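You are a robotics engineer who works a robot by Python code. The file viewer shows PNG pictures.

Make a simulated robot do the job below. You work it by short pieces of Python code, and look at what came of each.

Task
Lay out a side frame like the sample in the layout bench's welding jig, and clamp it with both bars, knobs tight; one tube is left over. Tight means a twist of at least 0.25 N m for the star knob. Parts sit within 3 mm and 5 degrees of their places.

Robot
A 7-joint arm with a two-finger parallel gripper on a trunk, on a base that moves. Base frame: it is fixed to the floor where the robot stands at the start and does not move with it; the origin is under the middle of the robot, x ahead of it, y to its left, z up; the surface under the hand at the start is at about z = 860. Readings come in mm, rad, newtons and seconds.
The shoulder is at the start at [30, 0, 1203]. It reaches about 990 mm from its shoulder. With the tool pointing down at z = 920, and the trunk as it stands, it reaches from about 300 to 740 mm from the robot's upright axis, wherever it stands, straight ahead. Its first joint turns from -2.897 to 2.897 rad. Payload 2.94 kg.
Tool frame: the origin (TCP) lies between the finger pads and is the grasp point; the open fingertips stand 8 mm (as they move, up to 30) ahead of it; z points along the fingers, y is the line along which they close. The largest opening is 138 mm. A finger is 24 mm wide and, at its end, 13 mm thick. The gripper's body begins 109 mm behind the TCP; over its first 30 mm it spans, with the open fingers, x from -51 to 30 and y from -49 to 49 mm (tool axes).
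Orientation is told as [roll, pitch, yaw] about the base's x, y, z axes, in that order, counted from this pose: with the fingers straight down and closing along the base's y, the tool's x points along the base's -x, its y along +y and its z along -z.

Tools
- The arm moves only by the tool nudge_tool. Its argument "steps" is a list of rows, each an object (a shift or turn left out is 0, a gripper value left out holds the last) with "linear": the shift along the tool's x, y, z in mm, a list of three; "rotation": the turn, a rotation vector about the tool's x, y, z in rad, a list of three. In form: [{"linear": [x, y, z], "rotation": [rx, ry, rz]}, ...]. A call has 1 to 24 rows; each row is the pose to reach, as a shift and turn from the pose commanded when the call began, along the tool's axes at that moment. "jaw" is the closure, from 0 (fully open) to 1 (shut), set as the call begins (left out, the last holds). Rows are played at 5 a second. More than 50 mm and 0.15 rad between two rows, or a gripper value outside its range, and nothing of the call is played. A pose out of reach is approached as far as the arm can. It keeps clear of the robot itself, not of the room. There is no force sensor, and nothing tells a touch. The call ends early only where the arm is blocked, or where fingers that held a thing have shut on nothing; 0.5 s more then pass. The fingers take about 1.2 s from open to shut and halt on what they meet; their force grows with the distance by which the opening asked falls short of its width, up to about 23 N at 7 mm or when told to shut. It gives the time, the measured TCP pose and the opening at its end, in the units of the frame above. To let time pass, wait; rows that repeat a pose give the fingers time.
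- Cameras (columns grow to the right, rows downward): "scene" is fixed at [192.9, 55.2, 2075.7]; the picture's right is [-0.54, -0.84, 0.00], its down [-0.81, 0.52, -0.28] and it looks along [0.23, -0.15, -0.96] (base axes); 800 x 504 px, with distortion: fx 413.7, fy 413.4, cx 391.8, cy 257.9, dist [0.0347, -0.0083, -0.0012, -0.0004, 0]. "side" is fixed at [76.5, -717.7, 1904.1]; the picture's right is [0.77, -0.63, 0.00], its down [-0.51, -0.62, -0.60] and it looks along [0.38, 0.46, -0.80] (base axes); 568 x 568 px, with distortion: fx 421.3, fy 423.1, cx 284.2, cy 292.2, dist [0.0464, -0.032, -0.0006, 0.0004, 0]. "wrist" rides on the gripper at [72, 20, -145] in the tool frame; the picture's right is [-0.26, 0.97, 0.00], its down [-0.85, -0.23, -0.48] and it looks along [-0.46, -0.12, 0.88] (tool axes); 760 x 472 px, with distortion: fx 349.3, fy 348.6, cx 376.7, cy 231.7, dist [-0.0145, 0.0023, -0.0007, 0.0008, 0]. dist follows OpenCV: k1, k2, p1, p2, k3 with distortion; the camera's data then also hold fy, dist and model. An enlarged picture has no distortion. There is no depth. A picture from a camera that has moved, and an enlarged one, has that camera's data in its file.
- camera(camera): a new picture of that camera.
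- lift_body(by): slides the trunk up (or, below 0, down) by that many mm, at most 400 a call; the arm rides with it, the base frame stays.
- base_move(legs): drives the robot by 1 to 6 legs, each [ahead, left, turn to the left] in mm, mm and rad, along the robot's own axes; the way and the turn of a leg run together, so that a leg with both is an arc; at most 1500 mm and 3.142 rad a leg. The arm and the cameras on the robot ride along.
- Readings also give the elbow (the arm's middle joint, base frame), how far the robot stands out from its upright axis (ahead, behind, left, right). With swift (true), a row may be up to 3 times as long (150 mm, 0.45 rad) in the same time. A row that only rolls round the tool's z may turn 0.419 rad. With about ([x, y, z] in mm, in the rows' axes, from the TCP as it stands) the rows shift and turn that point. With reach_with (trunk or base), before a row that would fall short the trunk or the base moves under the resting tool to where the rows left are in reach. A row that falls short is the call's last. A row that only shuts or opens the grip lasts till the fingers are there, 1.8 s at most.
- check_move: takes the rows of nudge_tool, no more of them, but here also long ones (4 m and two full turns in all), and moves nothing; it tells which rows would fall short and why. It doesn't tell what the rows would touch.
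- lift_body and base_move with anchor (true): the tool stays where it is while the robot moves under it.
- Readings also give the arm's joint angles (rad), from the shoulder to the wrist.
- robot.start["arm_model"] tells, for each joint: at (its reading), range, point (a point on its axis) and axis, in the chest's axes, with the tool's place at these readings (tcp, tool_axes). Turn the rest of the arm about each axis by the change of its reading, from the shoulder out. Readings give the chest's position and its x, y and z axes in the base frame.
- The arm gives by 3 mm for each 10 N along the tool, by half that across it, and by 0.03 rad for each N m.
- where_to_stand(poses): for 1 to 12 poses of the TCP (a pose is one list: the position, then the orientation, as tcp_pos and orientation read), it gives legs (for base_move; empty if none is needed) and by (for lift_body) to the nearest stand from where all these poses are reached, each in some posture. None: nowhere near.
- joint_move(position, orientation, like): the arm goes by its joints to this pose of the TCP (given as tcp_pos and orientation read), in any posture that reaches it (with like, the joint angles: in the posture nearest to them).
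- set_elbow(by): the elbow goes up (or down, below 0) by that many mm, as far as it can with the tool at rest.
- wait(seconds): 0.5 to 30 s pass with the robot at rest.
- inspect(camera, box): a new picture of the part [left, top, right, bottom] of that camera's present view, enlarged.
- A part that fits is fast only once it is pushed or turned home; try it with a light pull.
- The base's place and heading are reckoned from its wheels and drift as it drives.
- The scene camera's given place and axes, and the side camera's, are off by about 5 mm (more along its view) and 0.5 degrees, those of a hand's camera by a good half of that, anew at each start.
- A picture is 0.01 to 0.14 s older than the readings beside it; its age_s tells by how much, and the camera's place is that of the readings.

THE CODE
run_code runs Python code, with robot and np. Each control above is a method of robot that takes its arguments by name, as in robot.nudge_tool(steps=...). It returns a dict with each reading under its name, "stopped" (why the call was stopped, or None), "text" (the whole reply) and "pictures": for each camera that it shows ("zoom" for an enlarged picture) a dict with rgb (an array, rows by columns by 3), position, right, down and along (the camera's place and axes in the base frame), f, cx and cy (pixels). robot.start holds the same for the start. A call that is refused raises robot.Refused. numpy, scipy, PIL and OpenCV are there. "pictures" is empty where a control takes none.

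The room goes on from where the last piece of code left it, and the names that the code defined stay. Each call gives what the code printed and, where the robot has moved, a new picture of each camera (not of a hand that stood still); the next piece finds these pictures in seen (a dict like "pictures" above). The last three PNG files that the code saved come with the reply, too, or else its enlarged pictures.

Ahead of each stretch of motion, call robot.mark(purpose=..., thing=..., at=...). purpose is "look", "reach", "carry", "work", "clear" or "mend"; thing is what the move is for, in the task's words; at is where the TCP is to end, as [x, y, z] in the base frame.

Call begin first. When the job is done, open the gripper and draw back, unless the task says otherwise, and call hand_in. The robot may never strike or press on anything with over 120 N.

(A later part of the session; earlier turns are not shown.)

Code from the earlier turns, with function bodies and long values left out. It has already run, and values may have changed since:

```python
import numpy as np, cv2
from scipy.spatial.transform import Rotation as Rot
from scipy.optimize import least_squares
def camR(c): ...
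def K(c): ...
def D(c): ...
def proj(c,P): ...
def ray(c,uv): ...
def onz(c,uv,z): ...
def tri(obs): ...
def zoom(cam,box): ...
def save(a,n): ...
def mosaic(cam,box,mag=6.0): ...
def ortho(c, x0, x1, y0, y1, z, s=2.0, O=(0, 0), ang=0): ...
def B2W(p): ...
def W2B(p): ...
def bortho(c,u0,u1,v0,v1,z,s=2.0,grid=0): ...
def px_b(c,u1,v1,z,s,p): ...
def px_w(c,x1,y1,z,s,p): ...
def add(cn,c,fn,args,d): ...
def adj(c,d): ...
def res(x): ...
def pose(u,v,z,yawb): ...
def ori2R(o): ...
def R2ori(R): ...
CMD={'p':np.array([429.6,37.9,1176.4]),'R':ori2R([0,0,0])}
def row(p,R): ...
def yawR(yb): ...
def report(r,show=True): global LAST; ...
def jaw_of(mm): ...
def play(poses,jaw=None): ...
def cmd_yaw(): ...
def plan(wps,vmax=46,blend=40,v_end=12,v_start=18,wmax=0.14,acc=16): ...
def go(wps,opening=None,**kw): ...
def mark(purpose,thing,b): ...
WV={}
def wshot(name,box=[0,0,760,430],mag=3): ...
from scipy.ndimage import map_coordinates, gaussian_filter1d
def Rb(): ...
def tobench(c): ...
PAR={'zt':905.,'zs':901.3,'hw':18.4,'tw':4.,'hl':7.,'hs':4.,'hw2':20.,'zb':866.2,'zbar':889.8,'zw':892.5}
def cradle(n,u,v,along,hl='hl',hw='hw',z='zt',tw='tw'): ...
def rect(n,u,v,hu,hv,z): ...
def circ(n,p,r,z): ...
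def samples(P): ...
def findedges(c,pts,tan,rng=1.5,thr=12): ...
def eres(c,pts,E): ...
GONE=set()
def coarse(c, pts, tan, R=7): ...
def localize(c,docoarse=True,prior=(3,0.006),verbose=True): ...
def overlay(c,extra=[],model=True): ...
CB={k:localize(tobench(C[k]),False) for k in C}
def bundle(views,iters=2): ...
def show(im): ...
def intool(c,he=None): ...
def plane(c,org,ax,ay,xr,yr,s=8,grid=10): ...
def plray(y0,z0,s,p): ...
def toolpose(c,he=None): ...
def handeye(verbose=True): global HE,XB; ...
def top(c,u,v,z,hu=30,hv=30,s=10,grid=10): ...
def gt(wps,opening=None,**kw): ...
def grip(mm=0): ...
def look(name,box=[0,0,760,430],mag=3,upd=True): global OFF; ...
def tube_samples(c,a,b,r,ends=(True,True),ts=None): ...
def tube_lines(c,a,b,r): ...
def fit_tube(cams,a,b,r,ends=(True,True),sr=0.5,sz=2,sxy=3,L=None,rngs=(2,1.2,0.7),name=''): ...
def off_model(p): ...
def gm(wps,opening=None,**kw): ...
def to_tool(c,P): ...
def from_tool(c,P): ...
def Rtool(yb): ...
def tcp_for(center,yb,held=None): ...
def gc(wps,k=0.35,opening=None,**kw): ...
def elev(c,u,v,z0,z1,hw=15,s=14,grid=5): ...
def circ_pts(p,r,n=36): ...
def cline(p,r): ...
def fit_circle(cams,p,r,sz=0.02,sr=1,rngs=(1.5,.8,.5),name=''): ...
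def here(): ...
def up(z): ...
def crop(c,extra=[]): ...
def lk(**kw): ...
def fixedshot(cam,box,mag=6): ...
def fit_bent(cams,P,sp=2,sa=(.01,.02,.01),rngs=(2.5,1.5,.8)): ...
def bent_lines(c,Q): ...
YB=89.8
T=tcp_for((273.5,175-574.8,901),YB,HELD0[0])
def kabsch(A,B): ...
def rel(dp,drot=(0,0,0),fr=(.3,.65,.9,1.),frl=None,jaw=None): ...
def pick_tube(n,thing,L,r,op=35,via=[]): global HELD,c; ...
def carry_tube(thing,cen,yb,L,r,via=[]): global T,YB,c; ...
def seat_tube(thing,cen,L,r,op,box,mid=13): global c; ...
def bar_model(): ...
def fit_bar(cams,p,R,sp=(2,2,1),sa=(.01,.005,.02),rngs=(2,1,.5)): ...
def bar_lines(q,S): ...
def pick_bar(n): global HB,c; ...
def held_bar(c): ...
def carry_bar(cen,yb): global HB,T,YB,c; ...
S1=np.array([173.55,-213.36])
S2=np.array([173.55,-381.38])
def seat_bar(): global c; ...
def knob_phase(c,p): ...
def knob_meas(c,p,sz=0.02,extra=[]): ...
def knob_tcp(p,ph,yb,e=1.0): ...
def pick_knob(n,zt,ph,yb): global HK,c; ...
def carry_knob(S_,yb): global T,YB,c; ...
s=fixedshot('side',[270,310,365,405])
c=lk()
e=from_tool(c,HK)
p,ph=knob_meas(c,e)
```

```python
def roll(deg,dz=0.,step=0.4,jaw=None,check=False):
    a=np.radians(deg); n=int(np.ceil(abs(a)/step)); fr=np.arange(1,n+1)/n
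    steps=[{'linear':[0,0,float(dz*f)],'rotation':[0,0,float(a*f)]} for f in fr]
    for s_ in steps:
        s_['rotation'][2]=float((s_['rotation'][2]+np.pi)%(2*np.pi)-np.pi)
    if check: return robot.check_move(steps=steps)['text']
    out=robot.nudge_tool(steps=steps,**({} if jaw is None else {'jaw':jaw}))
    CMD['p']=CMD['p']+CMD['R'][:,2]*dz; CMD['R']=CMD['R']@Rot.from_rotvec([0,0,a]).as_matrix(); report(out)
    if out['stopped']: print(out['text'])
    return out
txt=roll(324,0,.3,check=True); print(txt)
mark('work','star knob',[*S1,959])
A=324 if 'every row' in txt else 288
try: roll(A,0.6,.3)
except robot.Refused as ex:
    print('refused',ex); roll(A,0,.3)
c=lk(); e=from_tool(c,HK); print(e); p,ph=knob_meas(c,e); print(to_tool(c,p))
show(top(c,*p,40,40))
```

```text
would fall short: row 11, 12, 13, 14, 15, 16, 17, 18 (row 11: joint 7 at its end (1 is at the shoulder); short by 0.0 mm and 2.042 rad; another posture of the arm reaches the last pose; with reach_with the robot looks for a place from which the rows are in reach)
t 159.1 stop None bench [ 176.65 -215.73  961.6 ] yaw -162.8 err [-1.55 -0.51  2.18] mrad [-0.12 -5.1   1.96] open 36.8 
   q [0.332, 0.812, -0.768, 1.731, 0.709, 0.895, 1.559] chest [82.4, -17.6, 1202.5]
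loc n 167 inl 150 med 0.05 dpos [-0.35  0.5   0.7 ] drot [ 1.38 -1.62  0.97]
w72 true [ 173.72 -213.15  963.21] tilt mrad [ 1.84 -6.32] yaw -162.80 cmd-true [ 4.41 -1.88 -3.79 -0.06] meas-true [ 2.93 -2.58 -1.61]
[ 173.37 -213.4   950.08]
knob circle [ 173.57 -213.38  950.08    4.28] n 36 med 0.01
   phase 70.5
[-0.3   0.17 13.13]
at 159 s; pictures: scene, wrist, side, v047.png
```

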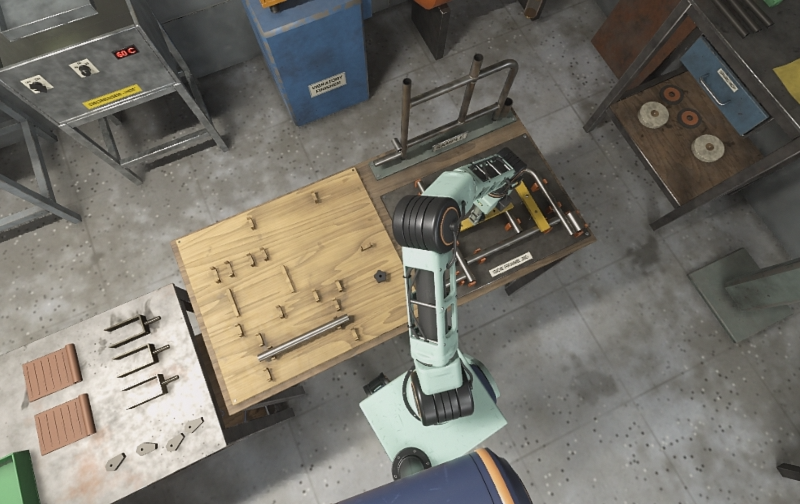

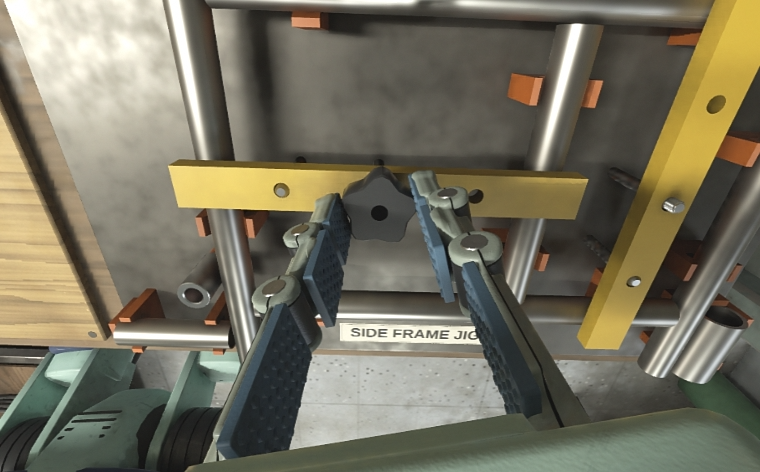

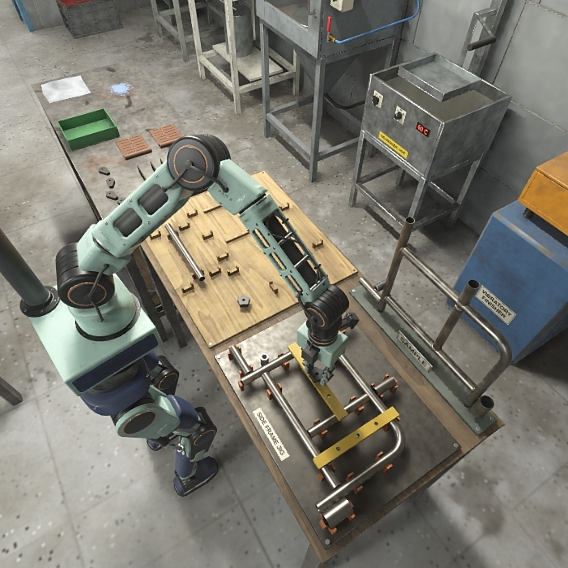

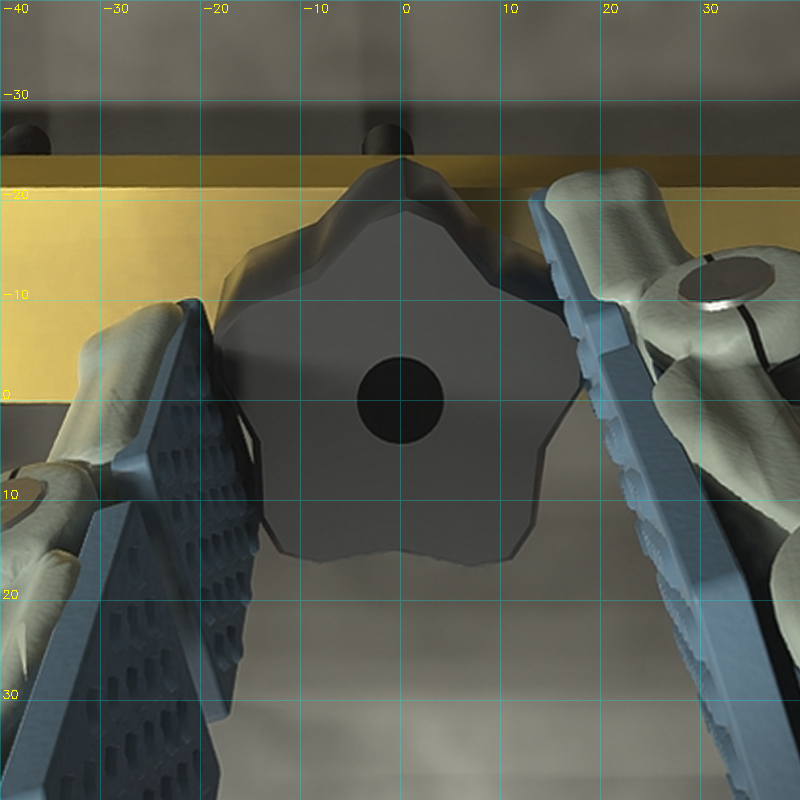

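```python
def knob_z(c,S_,z0):
    # the knob's axis is the stud's: solve its height from the bore's rim
    y=fit_circle([c],(*S_,z0),4.28,sr=.2,rngs=(2,1,.5),name='knob'); d=y[:3]-c['position']; t=((S_-c['position'][:2])@d[:2])/(d[:2]@d[:2]); P=c['position']+t*d
    ph=knob_phase(c,P); yaw=np.degrees(R2ori(toolpose(c)[1])[2])
    print('  knob top',P,'r',y[3]*t,'phase',ph,'in hand',(ph-yaw)%72,'HK',to_tool(c,P)); return P,ph
roll(72,0,.32)
grip(50)
roll(-360,-1.5,.4)
grip(0)
c=lk(); P,ph=knob_z(c,S1,949.8)
roll(360,1.4,.35)
c=lk(); P,ph=knob_z(c,S1,P[2]-1.4); show(top(c,*P,40,40))
```

```text
t 160.4 stop None bench [ 176.58 -215.94  961.4 ] yaw 125.2 err [-1.65 -0.71  1.98] mrad [-3.07 -2.76  0.42] open 36.8 
   q [0.183, 0.951, -1.021, 1.733, 0.944, 1.028, 2.67] chest [82.2, -17.8, 1202.1]
t 161.0 stop None bench [ 176.53 -215.54  961.1 ] yaw 125.0 err [-1.65 -0.31  1.68] mrad [-2.19 -2.29 -1.58] open 50.1 
   q [0.182, 0.953, -1.019, 1.733, 0.946, 1.028, 2.67] chest [83.5, -19.1, 1202.1]
t 164.7 stop None bench [ 178.77 -214.96  962.2 ] yaw 125.4 err [ 0.65 -0.01  1.28] mrad [-4.06  1.24  5.41] open 50.1 
   q [1.182, 0.7, 0.408, 1.731, -0.375, 0.785, -2.655] chest [83.4, -17.9, 1202.8]
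t 165.9 stop None bench [ 176.23 -214.78  962.  ] yaw 125.2 err [-1.85  0.49  1.08] mrad [-5.41  1.66  1.41] open 36.8 
   q [1.18, 0.698, 0.405, 1.731, -0.374, 0.785, -2.648] chest [83.1, -18.2, 1202.8]
loc n 131 inl 122 med 0.04 dpos [ 0.42 -0.98 -0.04] drot [ 0.22 -0.57 -1.77]
w73 true [ 174.04 -213.73  963.  ] tilt mrad [-5.41  0.79] yaw 125.01 cmd-true [ 4.09 -1.3  -2.08  0.13] meas-true [ 2.19 -1.04 -1.  ]
knob circle [ 173.53 -213.47  949.8     4.28] n 36 med 0.00
  knob top [ 173.5  -213.38  949.59] r 4.2873988838047525 phase 69.0 in hand 15.992786839455007 HK [-0.65  0.19 13.4 ]
t 169.9 stop None bench [ 176.83 -216.31  961.2 ] yaw 124.8 err [-1.45 -1.11  1.68] mrad [-3.54 -1.86 -5.58] open 36.8 
   q [0.18, 0.958, -1.023, 1.735, 0.953, 1.026, 2.67] chest [83.0, -18.3, 1202.3]
loc n 129 inl 119 med 0.04 dpos [-0.08  0.94 -0.4 ] drot [-1.27 -0.37  1.05]
w74 true [ 173.91 -213.64  961.74] tilt mrad [-4.62 -2.27] yaw 124.77 cmd-true [ 4.22 -1.39 -2.22  0.37] meas-true [ 2.92 -2.68 -0.54]
knob circle [ 173.48 -213.31  948.19    4.3 ] n 36 med 0.00
  knob top [ 173.51 -213.38  948.34] r 4.291097503324884 phase 70.0 in hand 17.232202720243507 HK [-0.51  0.17 13.4 ]
at 170 s; pictures: scene, wrist, side, v048.png
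```

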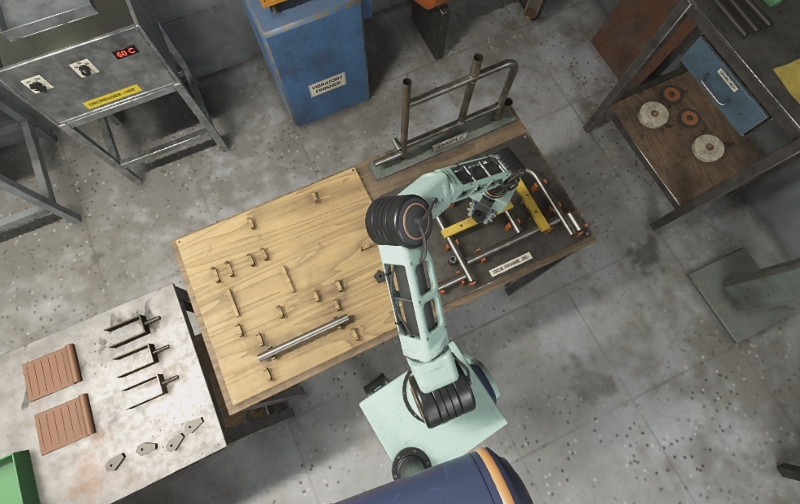

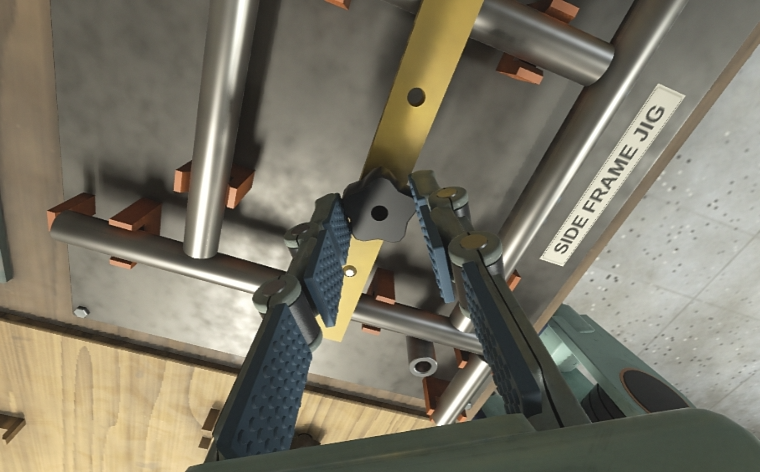

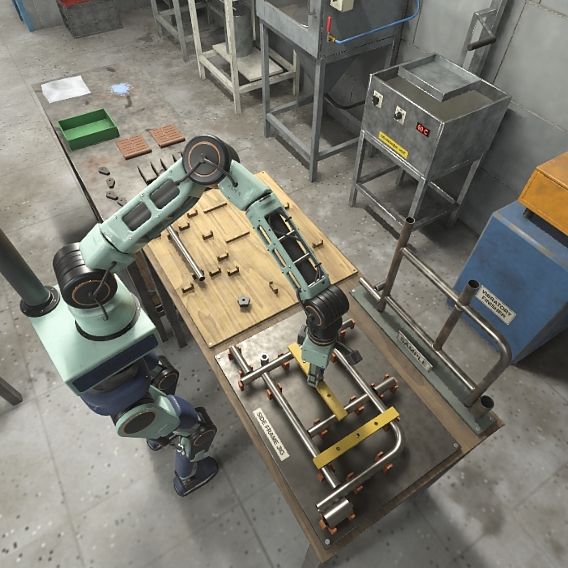

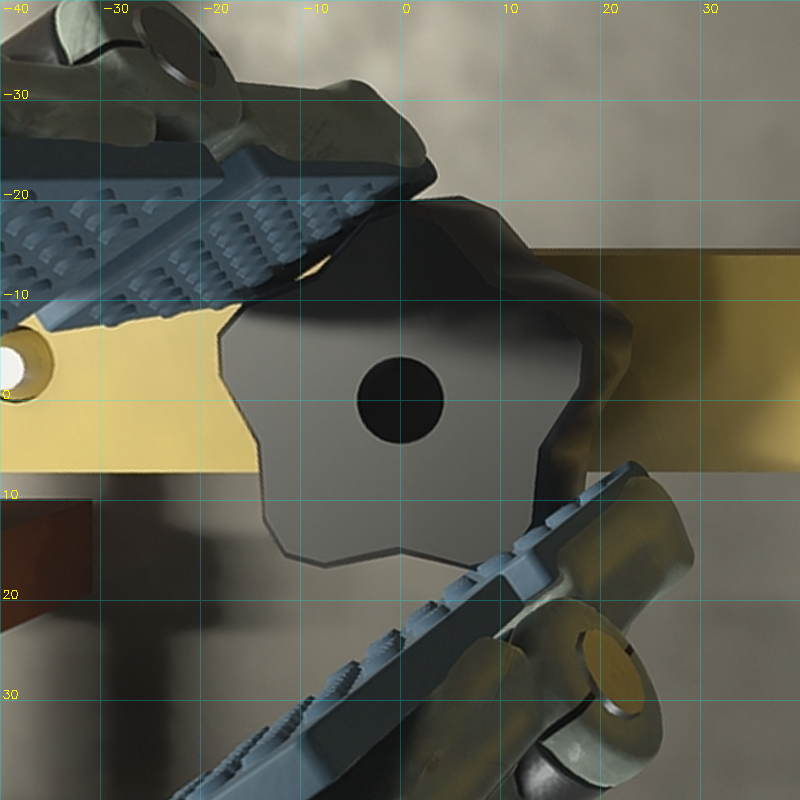

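```python
def chk(seq):
    return robot.check_move(steps=[{'linear':[0,0,0],'rotation':[0,0,float(np.radians(a))]} for a in seq])['text']
for a in (10,15,20,30): print(a,chk([a]))
for b in (-370,-378,-385,-396): print(b,chk(np.linspace(0,b,18)[1:]))
```

```text
10 every row is in reach
15 every row is in reach
20 every row is in reach
30 every row is in reach
-370 every row is in reach
-378 every row is in reach
-385 every row is in reach
-396 every row is in reach
at 170 s; pictures: scene, wrist, side
```

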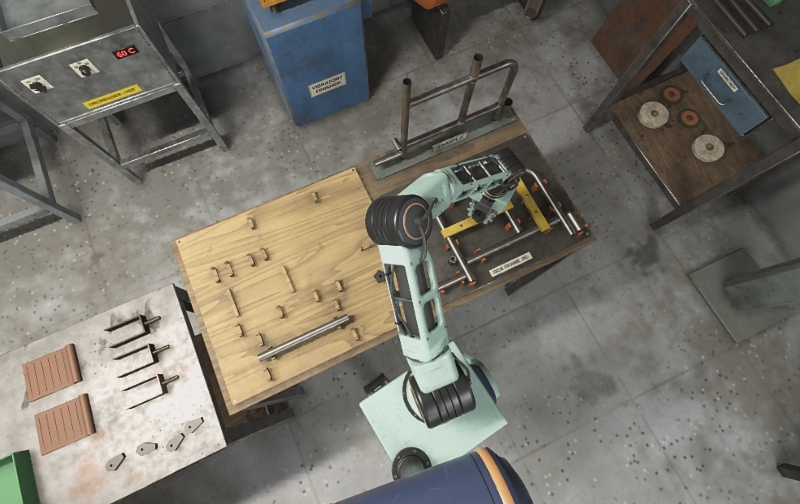

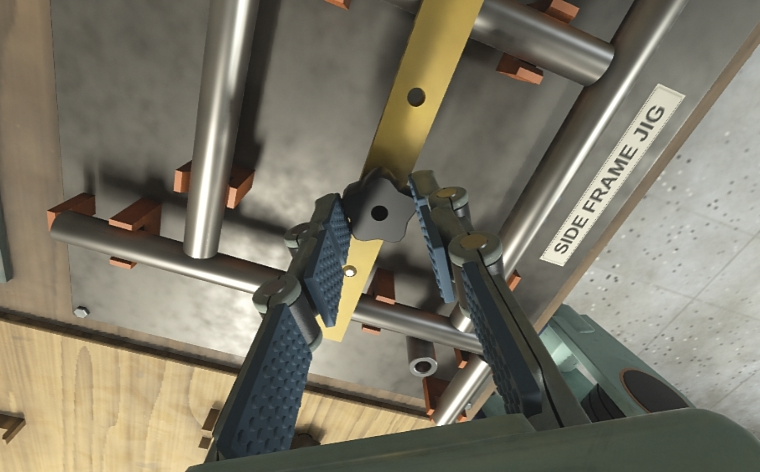

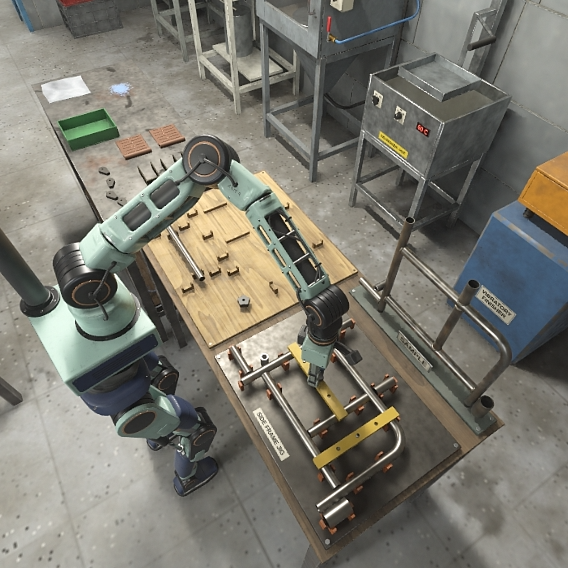

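```python
grip(50); roll(-396,0,.4); grip(0)
roll(414,1.45,.38)
c=lk(); P,ph=knob_z(c,S1,P[2]-1.44)
assert LAST['stopped'] is None and P[2]>946.6
grip(50); roll(-396,0,.4); grip(0)
roll(240,0.83,.35)
c=lk(); P,ph=knob_z(c,S1,P[2]-.83); show(top(c,*P,40,40))
q,S=fit_bar([c],np.r_[S1,923.8],np.eye(3),sp=(1,1,2))
```

```text
t 170.6 stop None bench [ 179.18 -215.81  959.3 ] yaw 125.3 err [ 0.95 -0.91 -0.22] mrad [-4.83 -3.7   2.42] open 49.6 
   q [0.182, 0.958, -1.021, 1.731, 0.953, 1.026, 2.665] chest [83.2, -18.1, 1202.3]
t 174.8 stop None bench [ 178.07 -214.24  960.7 ] yaw 161.3 err [0.05 0.79 1.18] mrad [-6.27  0.84  2.09] open 49.6 
   q [1.449, 0.831, 0.803, 1.731, -0.744, 0.909, -3.012] chest [84.1, -18.1, 1202.7]
t 175.8 stop None bench [ 177.24 -214.85  959.  ] yaw 161.3 err [-0.85  0.29 -0.52] mrad [-3.59  1.76  2.1 ] open 37.2 
   q [1.449, 0.833, 0.799, 1.73, -0.744, 0.908, -3.016] chest [83.9, -18.5, 1202.7]
t 180.3 stop None bench [ 176.26 -216.59  957.6 ] yaw 106.9 err [-2.05 -1.31 -0.47] mrad [-2.28 -4.45 -4.42] open 37.2 
   q [0.211, 0.929, -0.97, 1.731, 0.909, 0.995, 3.007] chest [84.1, -18.9, 1202.8]
loc n 159 inl 144 med 0.04 dpos [0.64 0.13 0.62] drot [0.48 0.87 0.15]
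w75 true [ 173.94 -214.44  959.29] tilt mrad [-1.3  -3.45] yaw 106.78 cmd-true [ 4.19 -0.59 -1.22  0.35] meas-true [ 2.31 -2.15 -1.69]
knob circle [ 173.49 -213.36  946.9     4.29] n 36 med 0.00
  knob top [ 173.49 -213.36  946.89] r 4.286793871934302 phase 17.0 in hand 54.21723459516872 HK [-1.18  0.16 12.39]
t 180.8 stop None bench [ 177.63 -216.31  959.5 ] yaw 106.9 err [-0.65 -1.21  1.43] mrad [-2.28 -4.45 -4.42] open 49.5 
   q [0.209, 0.927, -0.97, 1.733, 0.909, 0.993, 3.012] chest [84.2, -18.8, 1202.9]
t 184.9 stop None bench [ 177.78 -216.69  959.8 ] yaw 143.3 err [-0.55 -1.61  1.73] mrad [-4.29  2.76  3.26] open 49.5 
   q [1.312, 0.756, 0.595, 1.726, -0.553, 0.833, -2.833] chest [84.3, -18.7, 1202.9]
t 185.9 stop None bench [ 177.97 -215.76  959.  ] yaw 143.3 err [-0.25 -0.71  0.93] mrad [1.41 0.02 2.26] open 37.5 
   q [1.316, 0.756, 0.597, 1.724, -0.55, 0.836, -2.838] chest [84.2, -18.7, 1202.9]
t 188.7 stop None bench [ 176.99 -213.67  957.4 ] yaw -97.0 err [-0.95  1.49  0.16] mrad [ 2.91 -0.74 -2.95] open 37.5 
   q [0.576, 0.709, -0.41, 1.73, 0.379, 0.787, 0.651] chest [83.0, -19.1, 1202.5]
loc n 154 inl 142 med 0.05 dpos [-0.65 -0.4   0.85] drot [0.48 0.48 1.84]
w76 true [ 173.59 -212.1   959.27] tilt mrad [3.4  0.48] yaw -97.04 cmd-true [ 4.54 -2.93 -2.03  0.17] meas-true [ 3.4  -1.57 -1.87]
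knob circle [ 173.54 -213.39  946.06    4.3 ] n 36 med 0.00
  knob top [ 173.55 -213.36  946.12] r 4.303292150735954 phase 66.5 in hand 19.536323728490174 HK [-1.3   0.13 13.14]
bar top centre [ 173.75 -213.28  923.94] rpy deg [ 0.03  0.04 -0.01] n 68 med 0.01
at 189 s; pictures: scene, wrist, side, v049.png
```

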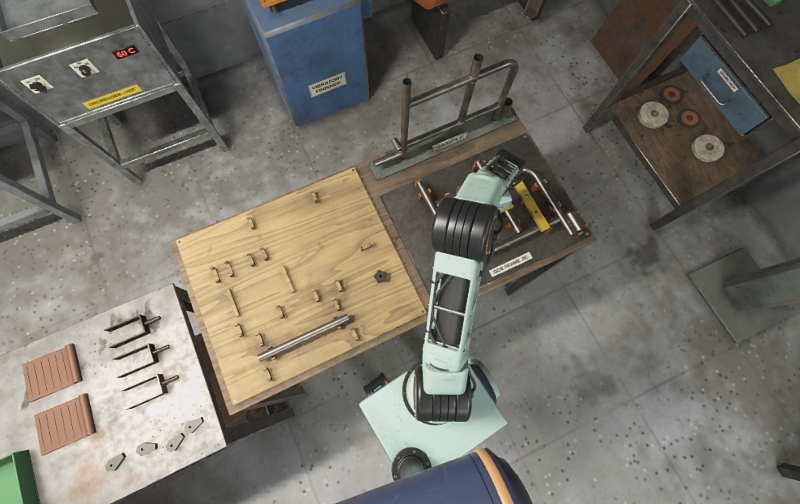

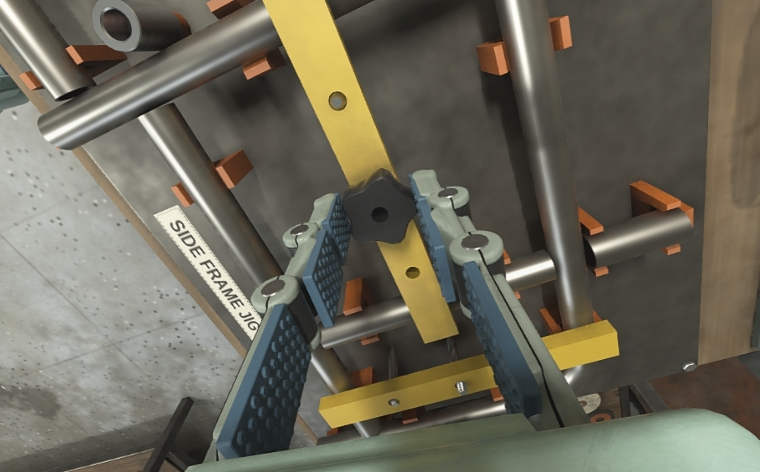

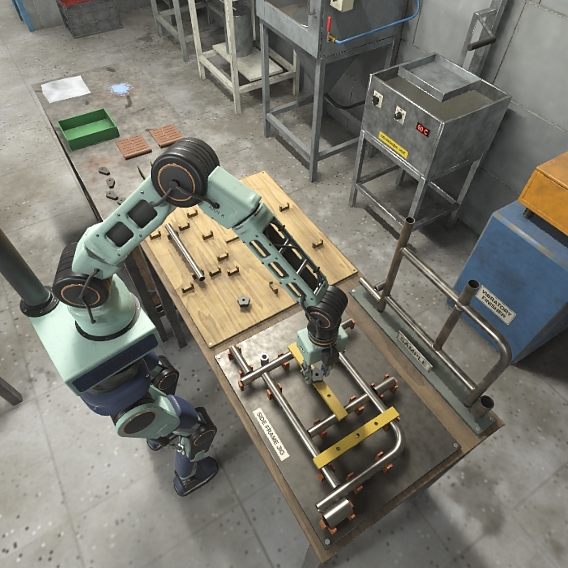

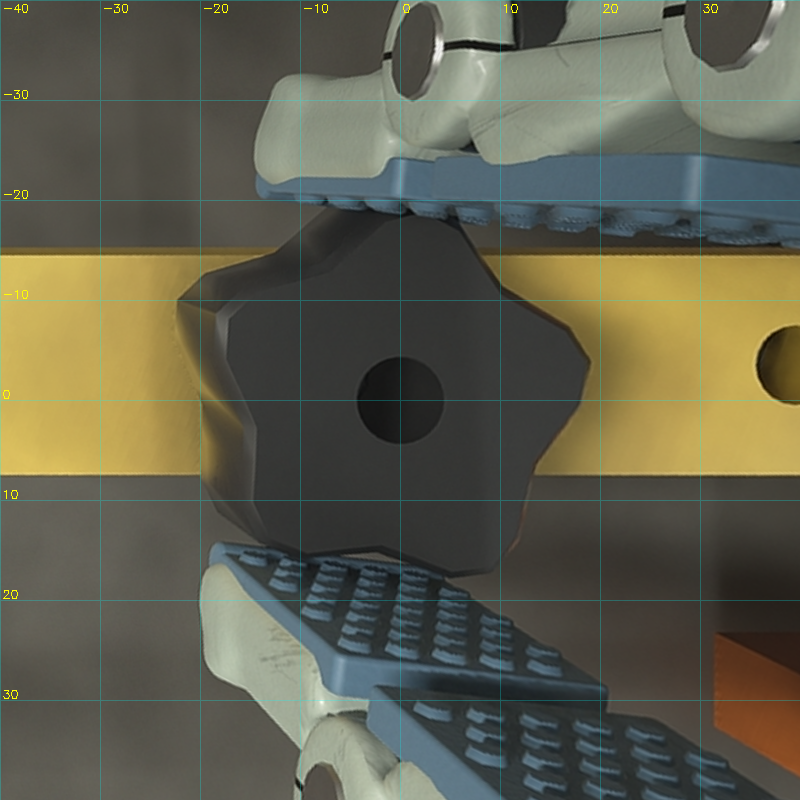

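```python
def knob_pts(p,ph,k=1.):
    A=np.radians(ph+np.add.outer(np.arange(5)*72,[0,12,36,60]).ravel()); r=np.tile([19.0,17.95,14.7,17.95],5)*k
    V=np.c_[p[0]+r*np.cos(A),p[1]+r*np.sin(A),A*0+p[2]]; W_=np.roll(V,-1,0); d=W_-V; d/=np.linalg.norm(d,axis=1,keepdims=True)
    return np.vstack([V+(W_-V)*t for t in (.3,.5,.7)]),np.vstack([d]*3)
_kp=knob_phase
def knob_phase(c,p):
    x=np.array([_kp(c,p),1.])
    for rng in (.7,.4):
        E=findedges(c,*knob_pts(p,*x),rng,5)
        def f(x):
            r_=eres(c,knob_pts(p,*x)[0],E)/.12; return np.r_[np.sign(r_)*np.sqrt(np.log1p(r_*r_)),(x[1]-1)/.01]
        x=least_squares(f,x,x_scale=[1,.01]).x
    return round(x[0]%72,2)
P,ph=knob_z(c,S1,P[2])
def tight_step(deg,S_,step=0.15):
    global c,P,ph
    roll(deg,0,step); c=lk(); P,ph=knob_z(c,S_,P[2])
tight_step(45,S1)
show(top(c,*P,40,40))
```

```text
knob circle [ 173.56 -213.36  946.12    4.31] n 36 med 0.00
  knob top [ 173.56 -213.36  946.12] r 4.305844218480124 phase 64.64 in hand 17.67632372849019 HK [-1.3   0.13 13.15]
t 190.3 stop None bench [ 177.82 -215.38  957.8 ] yaw -142.0 err [-0.35 -0.31  0.56] mrad [ 3.26 -1.55 -1.55] open 37.5 
   q [0.449, 0.754, -0.592, 1.73, 0.55, 0.831, 1.311] chest [83.4, -19.3, 1202.5]
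loc n 164 inl 154 med 0.04 dpos [-0.79  0.84  0.44] drot [ 0.09 -1.88 -0.84]
w77 true [ 174.45 -212.52  959.14] tilt mrad [ 3.46 -2.64] yaw -142.11 cmd-true [ 3.67 -2.5  -1.9   0.24] meas-true [ 3.36 -2.86 -1.34]
knob circle [ 173.63 -213.35  946.12    4.29] n 36 med 0.00
  knob top [ 173.56 -213.38  945.96] r 4.298771795238105 phase 21.17 in hand 19.279831296734017 HK [-1.29  0.14 13.18]
at 190 s; pictures: scene, wrist, side, v050.png
```

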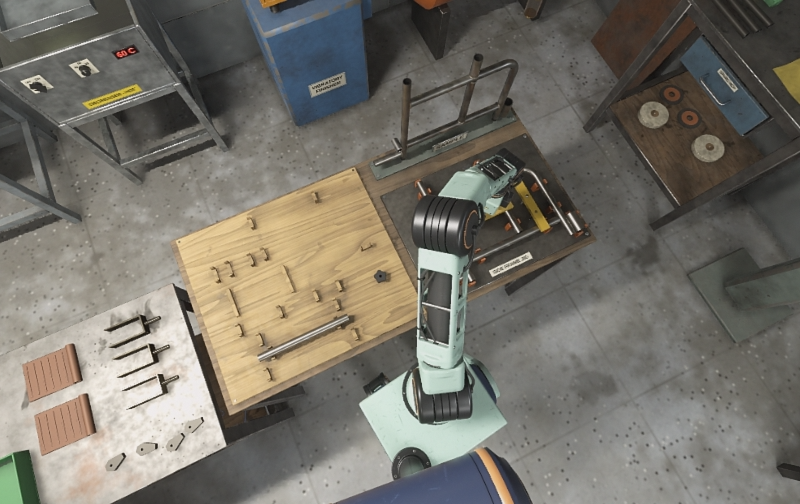

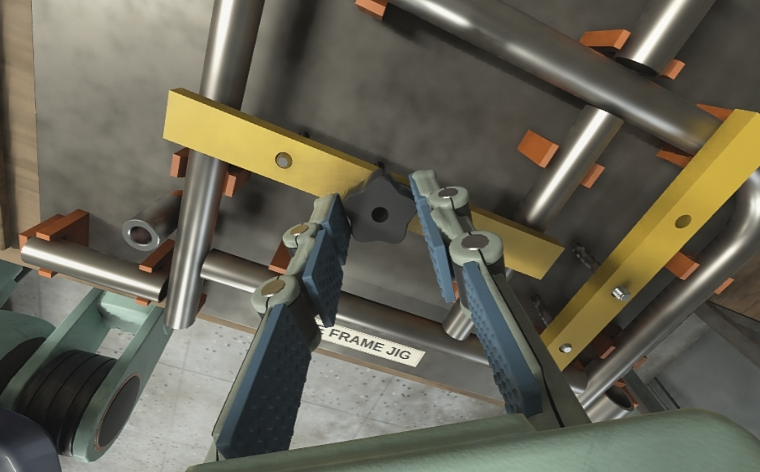

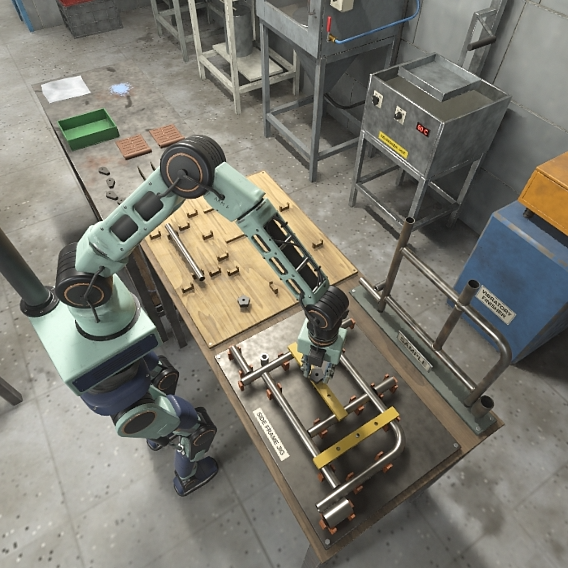

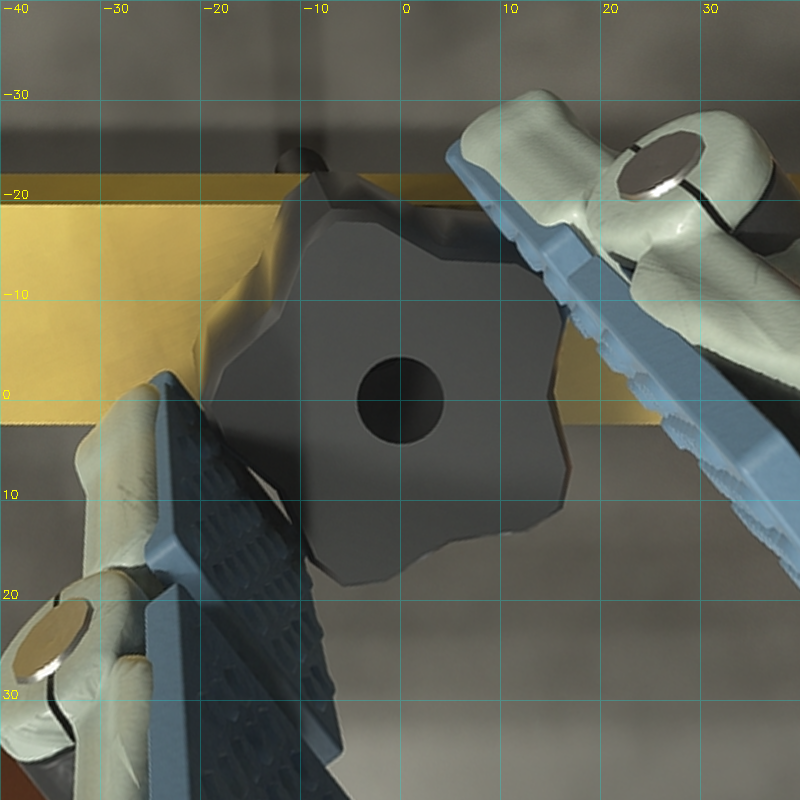

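```python
def inhand(names):
    show(np.hstack([plane(intool(WV[n]),[-1,0,13.15],[0,1,0],[-1,0,0],(-25,25),(-25,25),9,10) for n in names]))
tight_step(30,S1)
inhand(['w76','w77','w78'])
```

```text
t 191.4 stop None bench [ 178.08 -215.85  957.7 ] yaw -171.5 err [-0.15 -0.81  0.46] mrad [-0.94 -3.02  6.05] open 37.5 
   q [0.372, 0.794, -0.703, 1.73, 0.654, 0.866, 1.752] chest [83.3, -19.5, 1202.5]
loc n 143 inl 132 med 0.04 dpos [-0.49  0.67  0.29] drot [1.38 0.06 0.48]
w78 true [ 174.76 -213.07  959.05] tilt mrad [ 0.77 -2.68] yaw -171.60 cmd-true [ 3.37 -1.96 -1.81 -0.27] meas-true [ 3.32 -2.78 -1.35]
knob circle [ 173.57 -213.4   945.96    4.29] n 36 med 0.00
  knob top [ 173.55 -213.4   945.9 ] r 4.295078420960731 phase 62.02 in hand 17.618913267594593 HK [-1.28  0.15 13.14]
at 191 s; pictures: scene, wrist, side, v051.png
```

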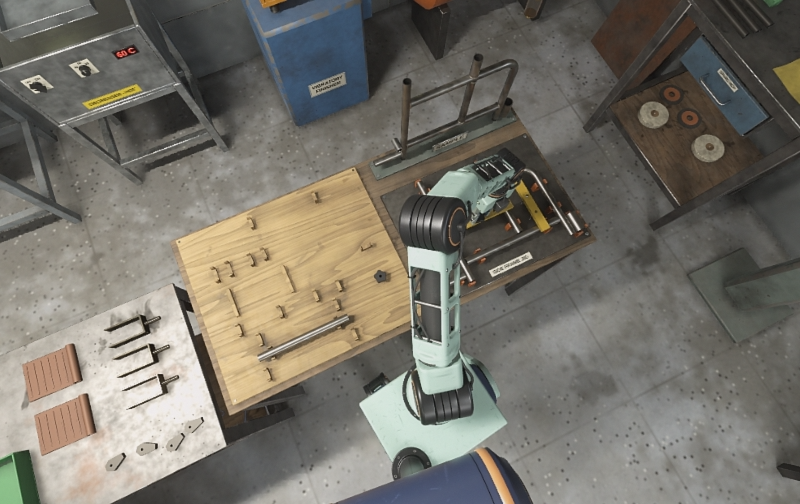

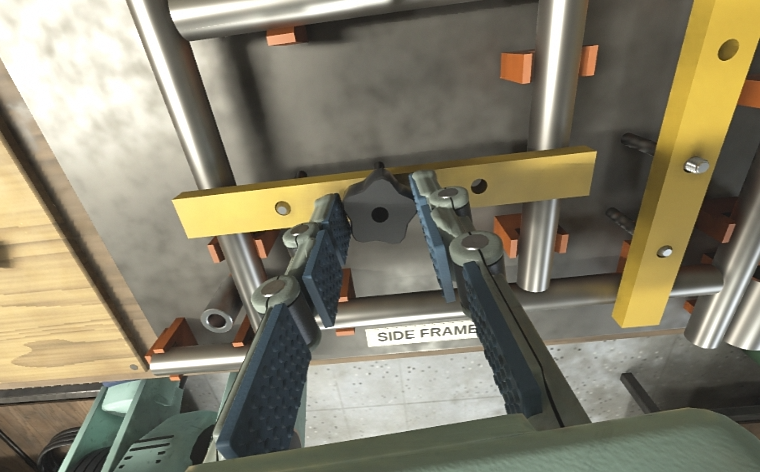

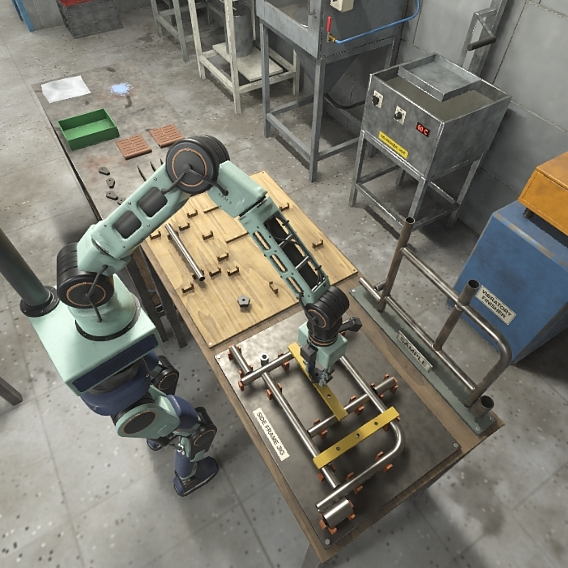

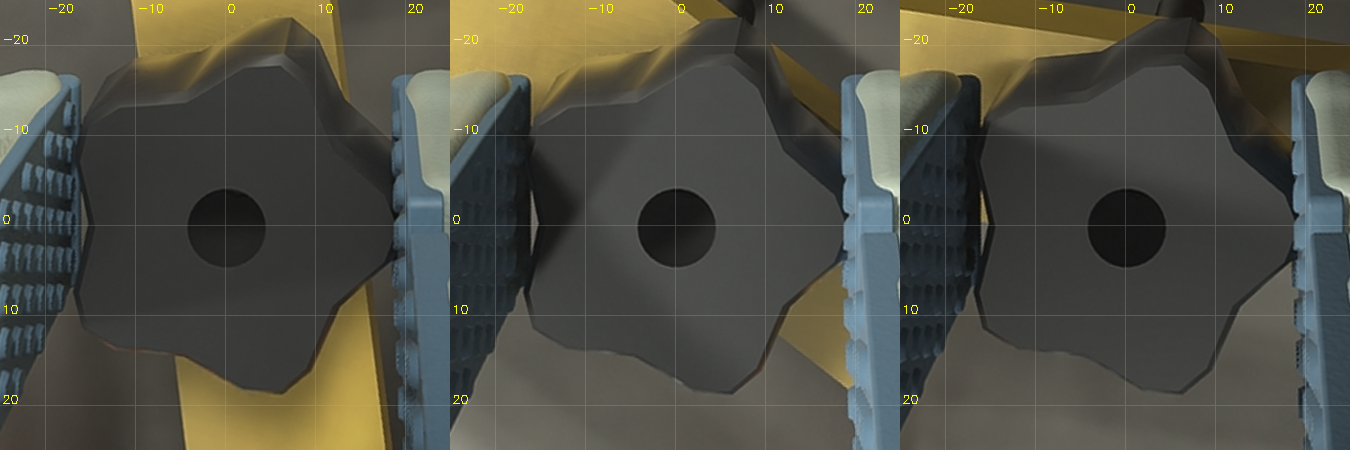

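```python
tight_step(20,S1,0.12)
inhand(['w77','w78','w79'])
```

```text
t 192.2 stop None bench [ 177.82 -215.38  959.2 ] yaw 168.8 err [-0.35 -0.31  1.96] mrad [-0.02 -3.16 11.93] open 37.5 
   q [0.326, 0.826, -0.775, 1.73, 0.723, 0.895, 2.047] chest [83.4, -19.5, 1202.5]
loc n 124 inl 116 med 0.05 dpos [-0.31  0.08 -1.14] drot [-0.87 -0.64  0.32]
w79 true [ 174.78 -213.51  959.03] tilt mrad [-0.54 -3.4 ] yaw 168.73 cmd-true [ 3.35 -1.52 -1.78 -0.6 ] meas-true [ 3.04 -1.87  0.17]
knob circle [ 173.55 -213.44  945.9     4.3 ] n 36 med 0.00
  knob top [ 173.52 -213.43  945.83] r 4.301320322952741 phase 42.45 in hand 17.72069166655517 HK [-1.29  0.17 13.19]
at 192 s; pictures: scene, wrist, side, v052.png
```

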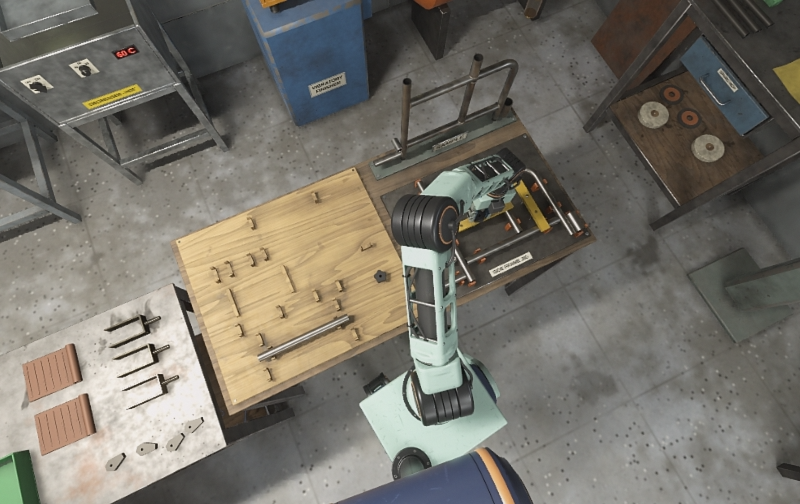

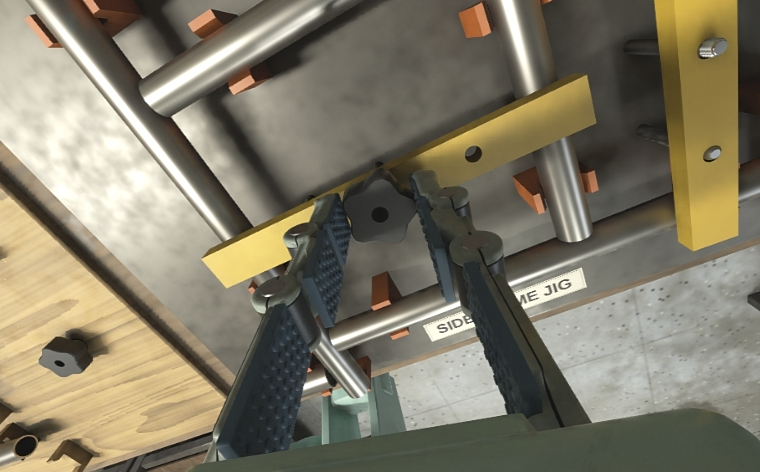

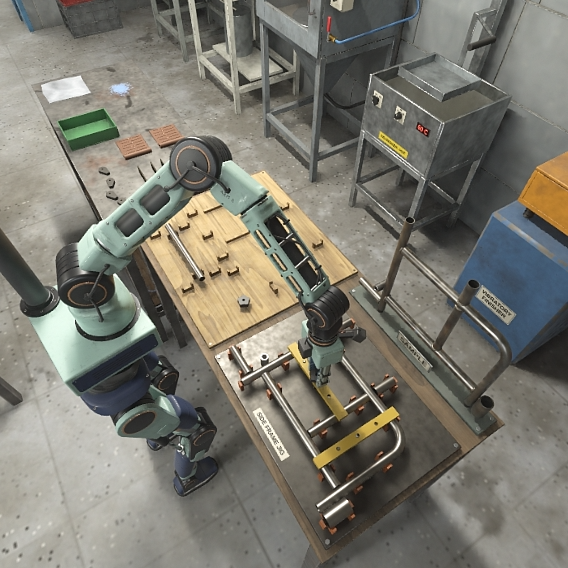

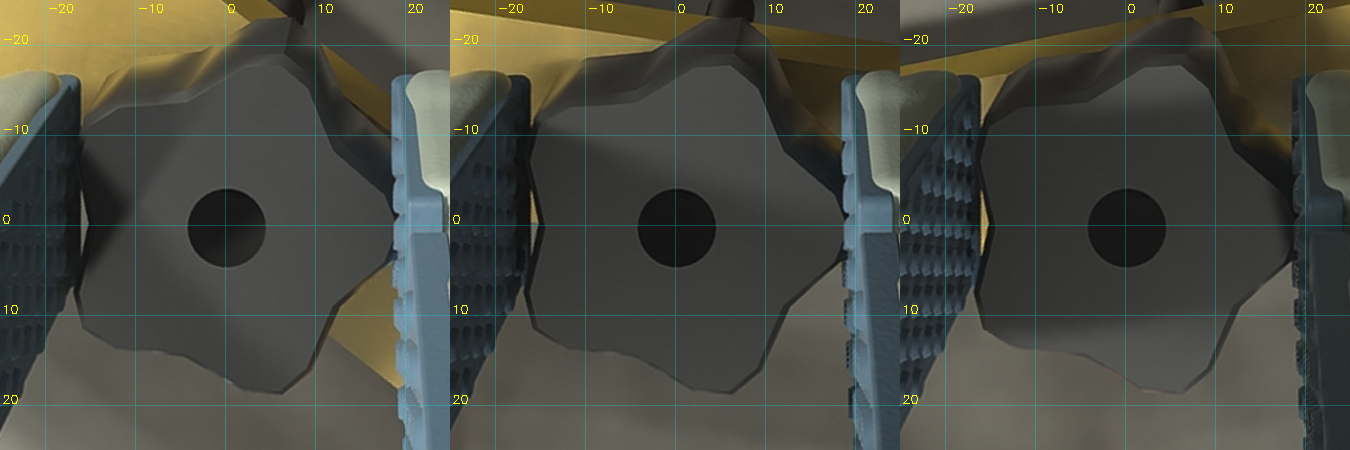

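```python
tight_step(10,S1,0.09)
mark('clear','star knob',[*S1,1005])
grip(52)
c=lk(); P,ph=knob_z(c,S1,P[2]); q,S=fit_bar([c],np.r_[S1,923.8],np.eye(3),sp=(1,1,2))
show(top(c,*P,40,40))
```

```text
t 193.0 stop None bench [ 177.32 -215.44  959.1 ] yaw 158.8 err [-0.85 -0.31  1.86] mrad [ 3.2   1.67 11.46] open 37.5 
   q [0.304, 0.845, -0.812, 1.724, 0.754, 0.918, 2.204] chest [83.2, -19.5, 1202.5]
loc n 136 inl 124 med 0.04 dpos [-0.25 -0.13 -1.13] drot [-0.39 -0.41 -0.84]
w80 true [ 174.35 -213.63  958.96] tilt mrad [2.51 2.03] yaw 158.64 cmd-true [ 3.78 -1.4  -1.72 -0.5 ] meas-true [ 2.97 -1.81  0.14]
knob circle [ 173.53 -213.44  945.83    4.3 ] n 36 med 0.00
  knob top [ 173.5  -213.43  945.77] r 4.303301947200792 phase 34.18 in hand 19.544467568510782 HK [-0.82  0.14 13.2 ]
t 193.8 stop None bench [ 177.41 -215.33  959.1 ] yaw 158.1 err [-0.75 -0.21  1.86] mrad [ 0.97  1.75 -0.54] open 51.7 
   q [0.304, 0.845, -0.813, 1.726, 0.756, 0.916, 2.213] chest [83.3, -19.5, 1202.5]
loc n 151 inl 140 med 0.04 dpos [-0.51 -0.27 -1.09] drot [ 0.98 -2.29  0.56]
w81 true [ 174.38 -213.55  958.95] tilt mrad [ 1.67 -0.07] yaw 158.03 cmd-true [ 3.74 -1.48 -1.71  0.1 ] meas-true [ 3.02 -1.78  0.15]
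knob circle [ 173.51 -213.42  945.77    4.3 ] n 36 med 0.00
  knob top [ 173.5  -213.42  945.76] r 4.303040714765093 phase 34.53 in hand 20.50133396434134 HK [-0.86  0.23 13.19]
bar top centre [ 173.66 -213.3   923.41] rpy deg [-0.15 -0.01  0.04] n 53 med 0.02
at 194 s; pictures: scene, wrist, side, v053.png
```

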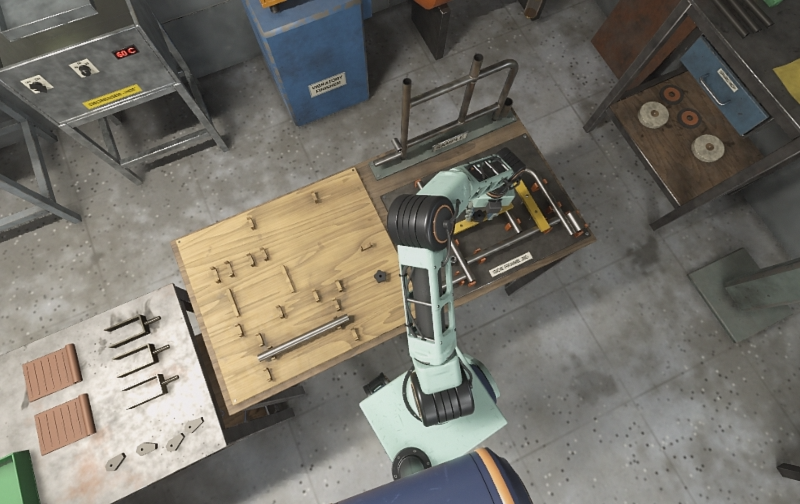

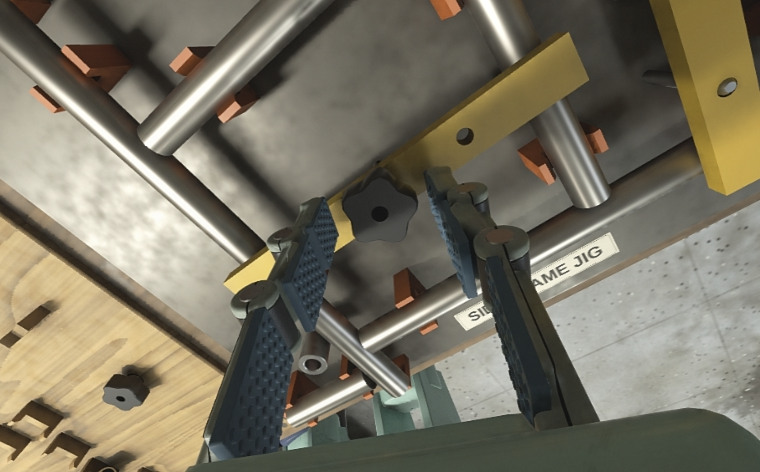

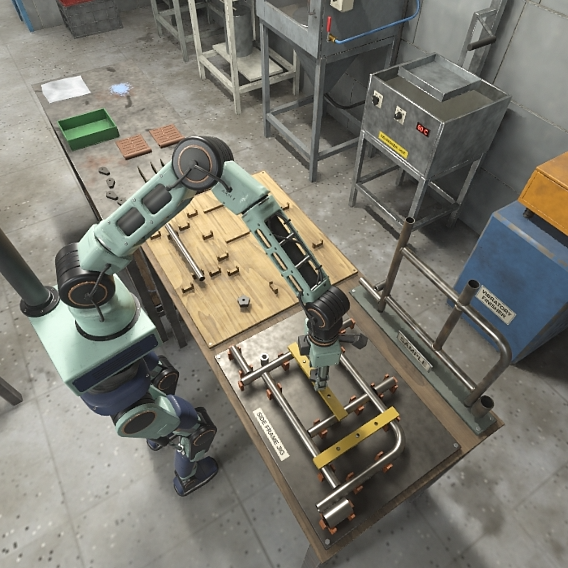

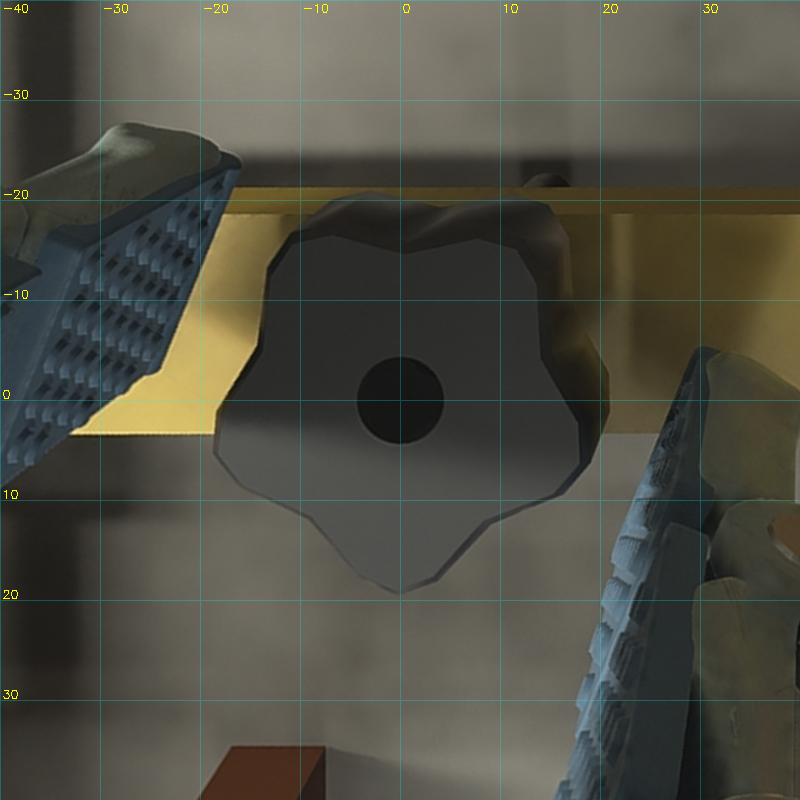

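```python
handeye(False)
p=np.array([PAR['k1u'],PAR['k1v'],888]); yb=-26.5; G=p[:2]
h=here(); mark('reach','star knob',[*G,900.5])
gm([(h[0],h[1],1000,h[3]-360+8),(*G,1000,yb-12),(*G,933,yb)],blend=[18,35],v_start=12,v_end=7)
c=lk(); p,ph=knob_meas(c,p)
gc([(*G,900.5,yb)],k=0.5,v_start=12,v_end=7)
grip(0); GONE.add('k1')
c=lk(); p,ph=knob_meas(c,p); HK=to_tool(c,p); print('HK',HK); show(top(c,*p,40,40))
for y_ in (125,135,145):
    ps=plan([up(1005),(*S2,1005,y_),(*S2,960,y_)]); ps=ps[1::2]+ps[-1:]
    print(y_,robot.check_move(steps=[row(a,b) for a,b in ps])['text'])
```

```text
t 199.1 stop None bench [146.15 118.69 931.2 ] yaw -26.3 err [-0.74 -0.49 -0.49] mrad [-0.56  2.77  0.43] open 51.7 
   q [0.04, 0.435, -0.145, 2.328, 0.159, 0.389, 0.269] chest [83.2, -19.6, 1202.5]
loc n 113 inl 106 med 0.04 dpos [-0.56  0.47 -0.23] drot [-0.5   0.27 -0.08]
w82 true [143.26 121.17 932.29] tilt mrad [-1.44  3.22] yaw -26.38 cmd-true [ 3.56 -1.9  -0.6   0.08] meas-true [ 2.89 -2.48 -1.09]
knob circle [144.51 121.37 888.     4.28] n 36 med 0.01
   phase 62.55
t 199.9 stop None bench [146.91 121.41 898.5 ] yaw -26.4 err [-0.29  2.1  -1.04] mrad [ 1.94  1.11 -1.54] open 51.7 
   q [0.068, 0.529, -0.112, 2.323, 0.185, 0.3, 0.246] chest [83.3, -19.5, 1202.5]
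t 201.0 stop None bench [147.01 121.42 898.8 ] yaw -26.4 err [-0.19  2.1  -0.74] mrad [ 1.94  1.11 -1.54] open 37.6 
   q [0.068, 0.529, -0.11, 2.323, 0.185, 0.3, 0.246] chest [83.3, -19.5, 1202.5]
loc n 64 inl 60 med 0.04 dpos [-0.95 -1.06  0.44] drot [-2.93  0.03  1.33]
w83 true [143.82 122.1  900.69] tilt mrad [-1.19  1.64] yaw -26.47 cmd-true [ 3.63 -2.73 -1.15  0.11] meas-true [ 3.18 -0.68 -1.89]
knob circle [144.64 121.61 888.     4.28] n 31 med 0.01
   phase 62.32
HK [-0.96 -0.05 12.69]
125 every row is in reach
135 every row is in reach
145 every row is in reach
at 201 s; pictures: scene, wrist, side, v054.png
```

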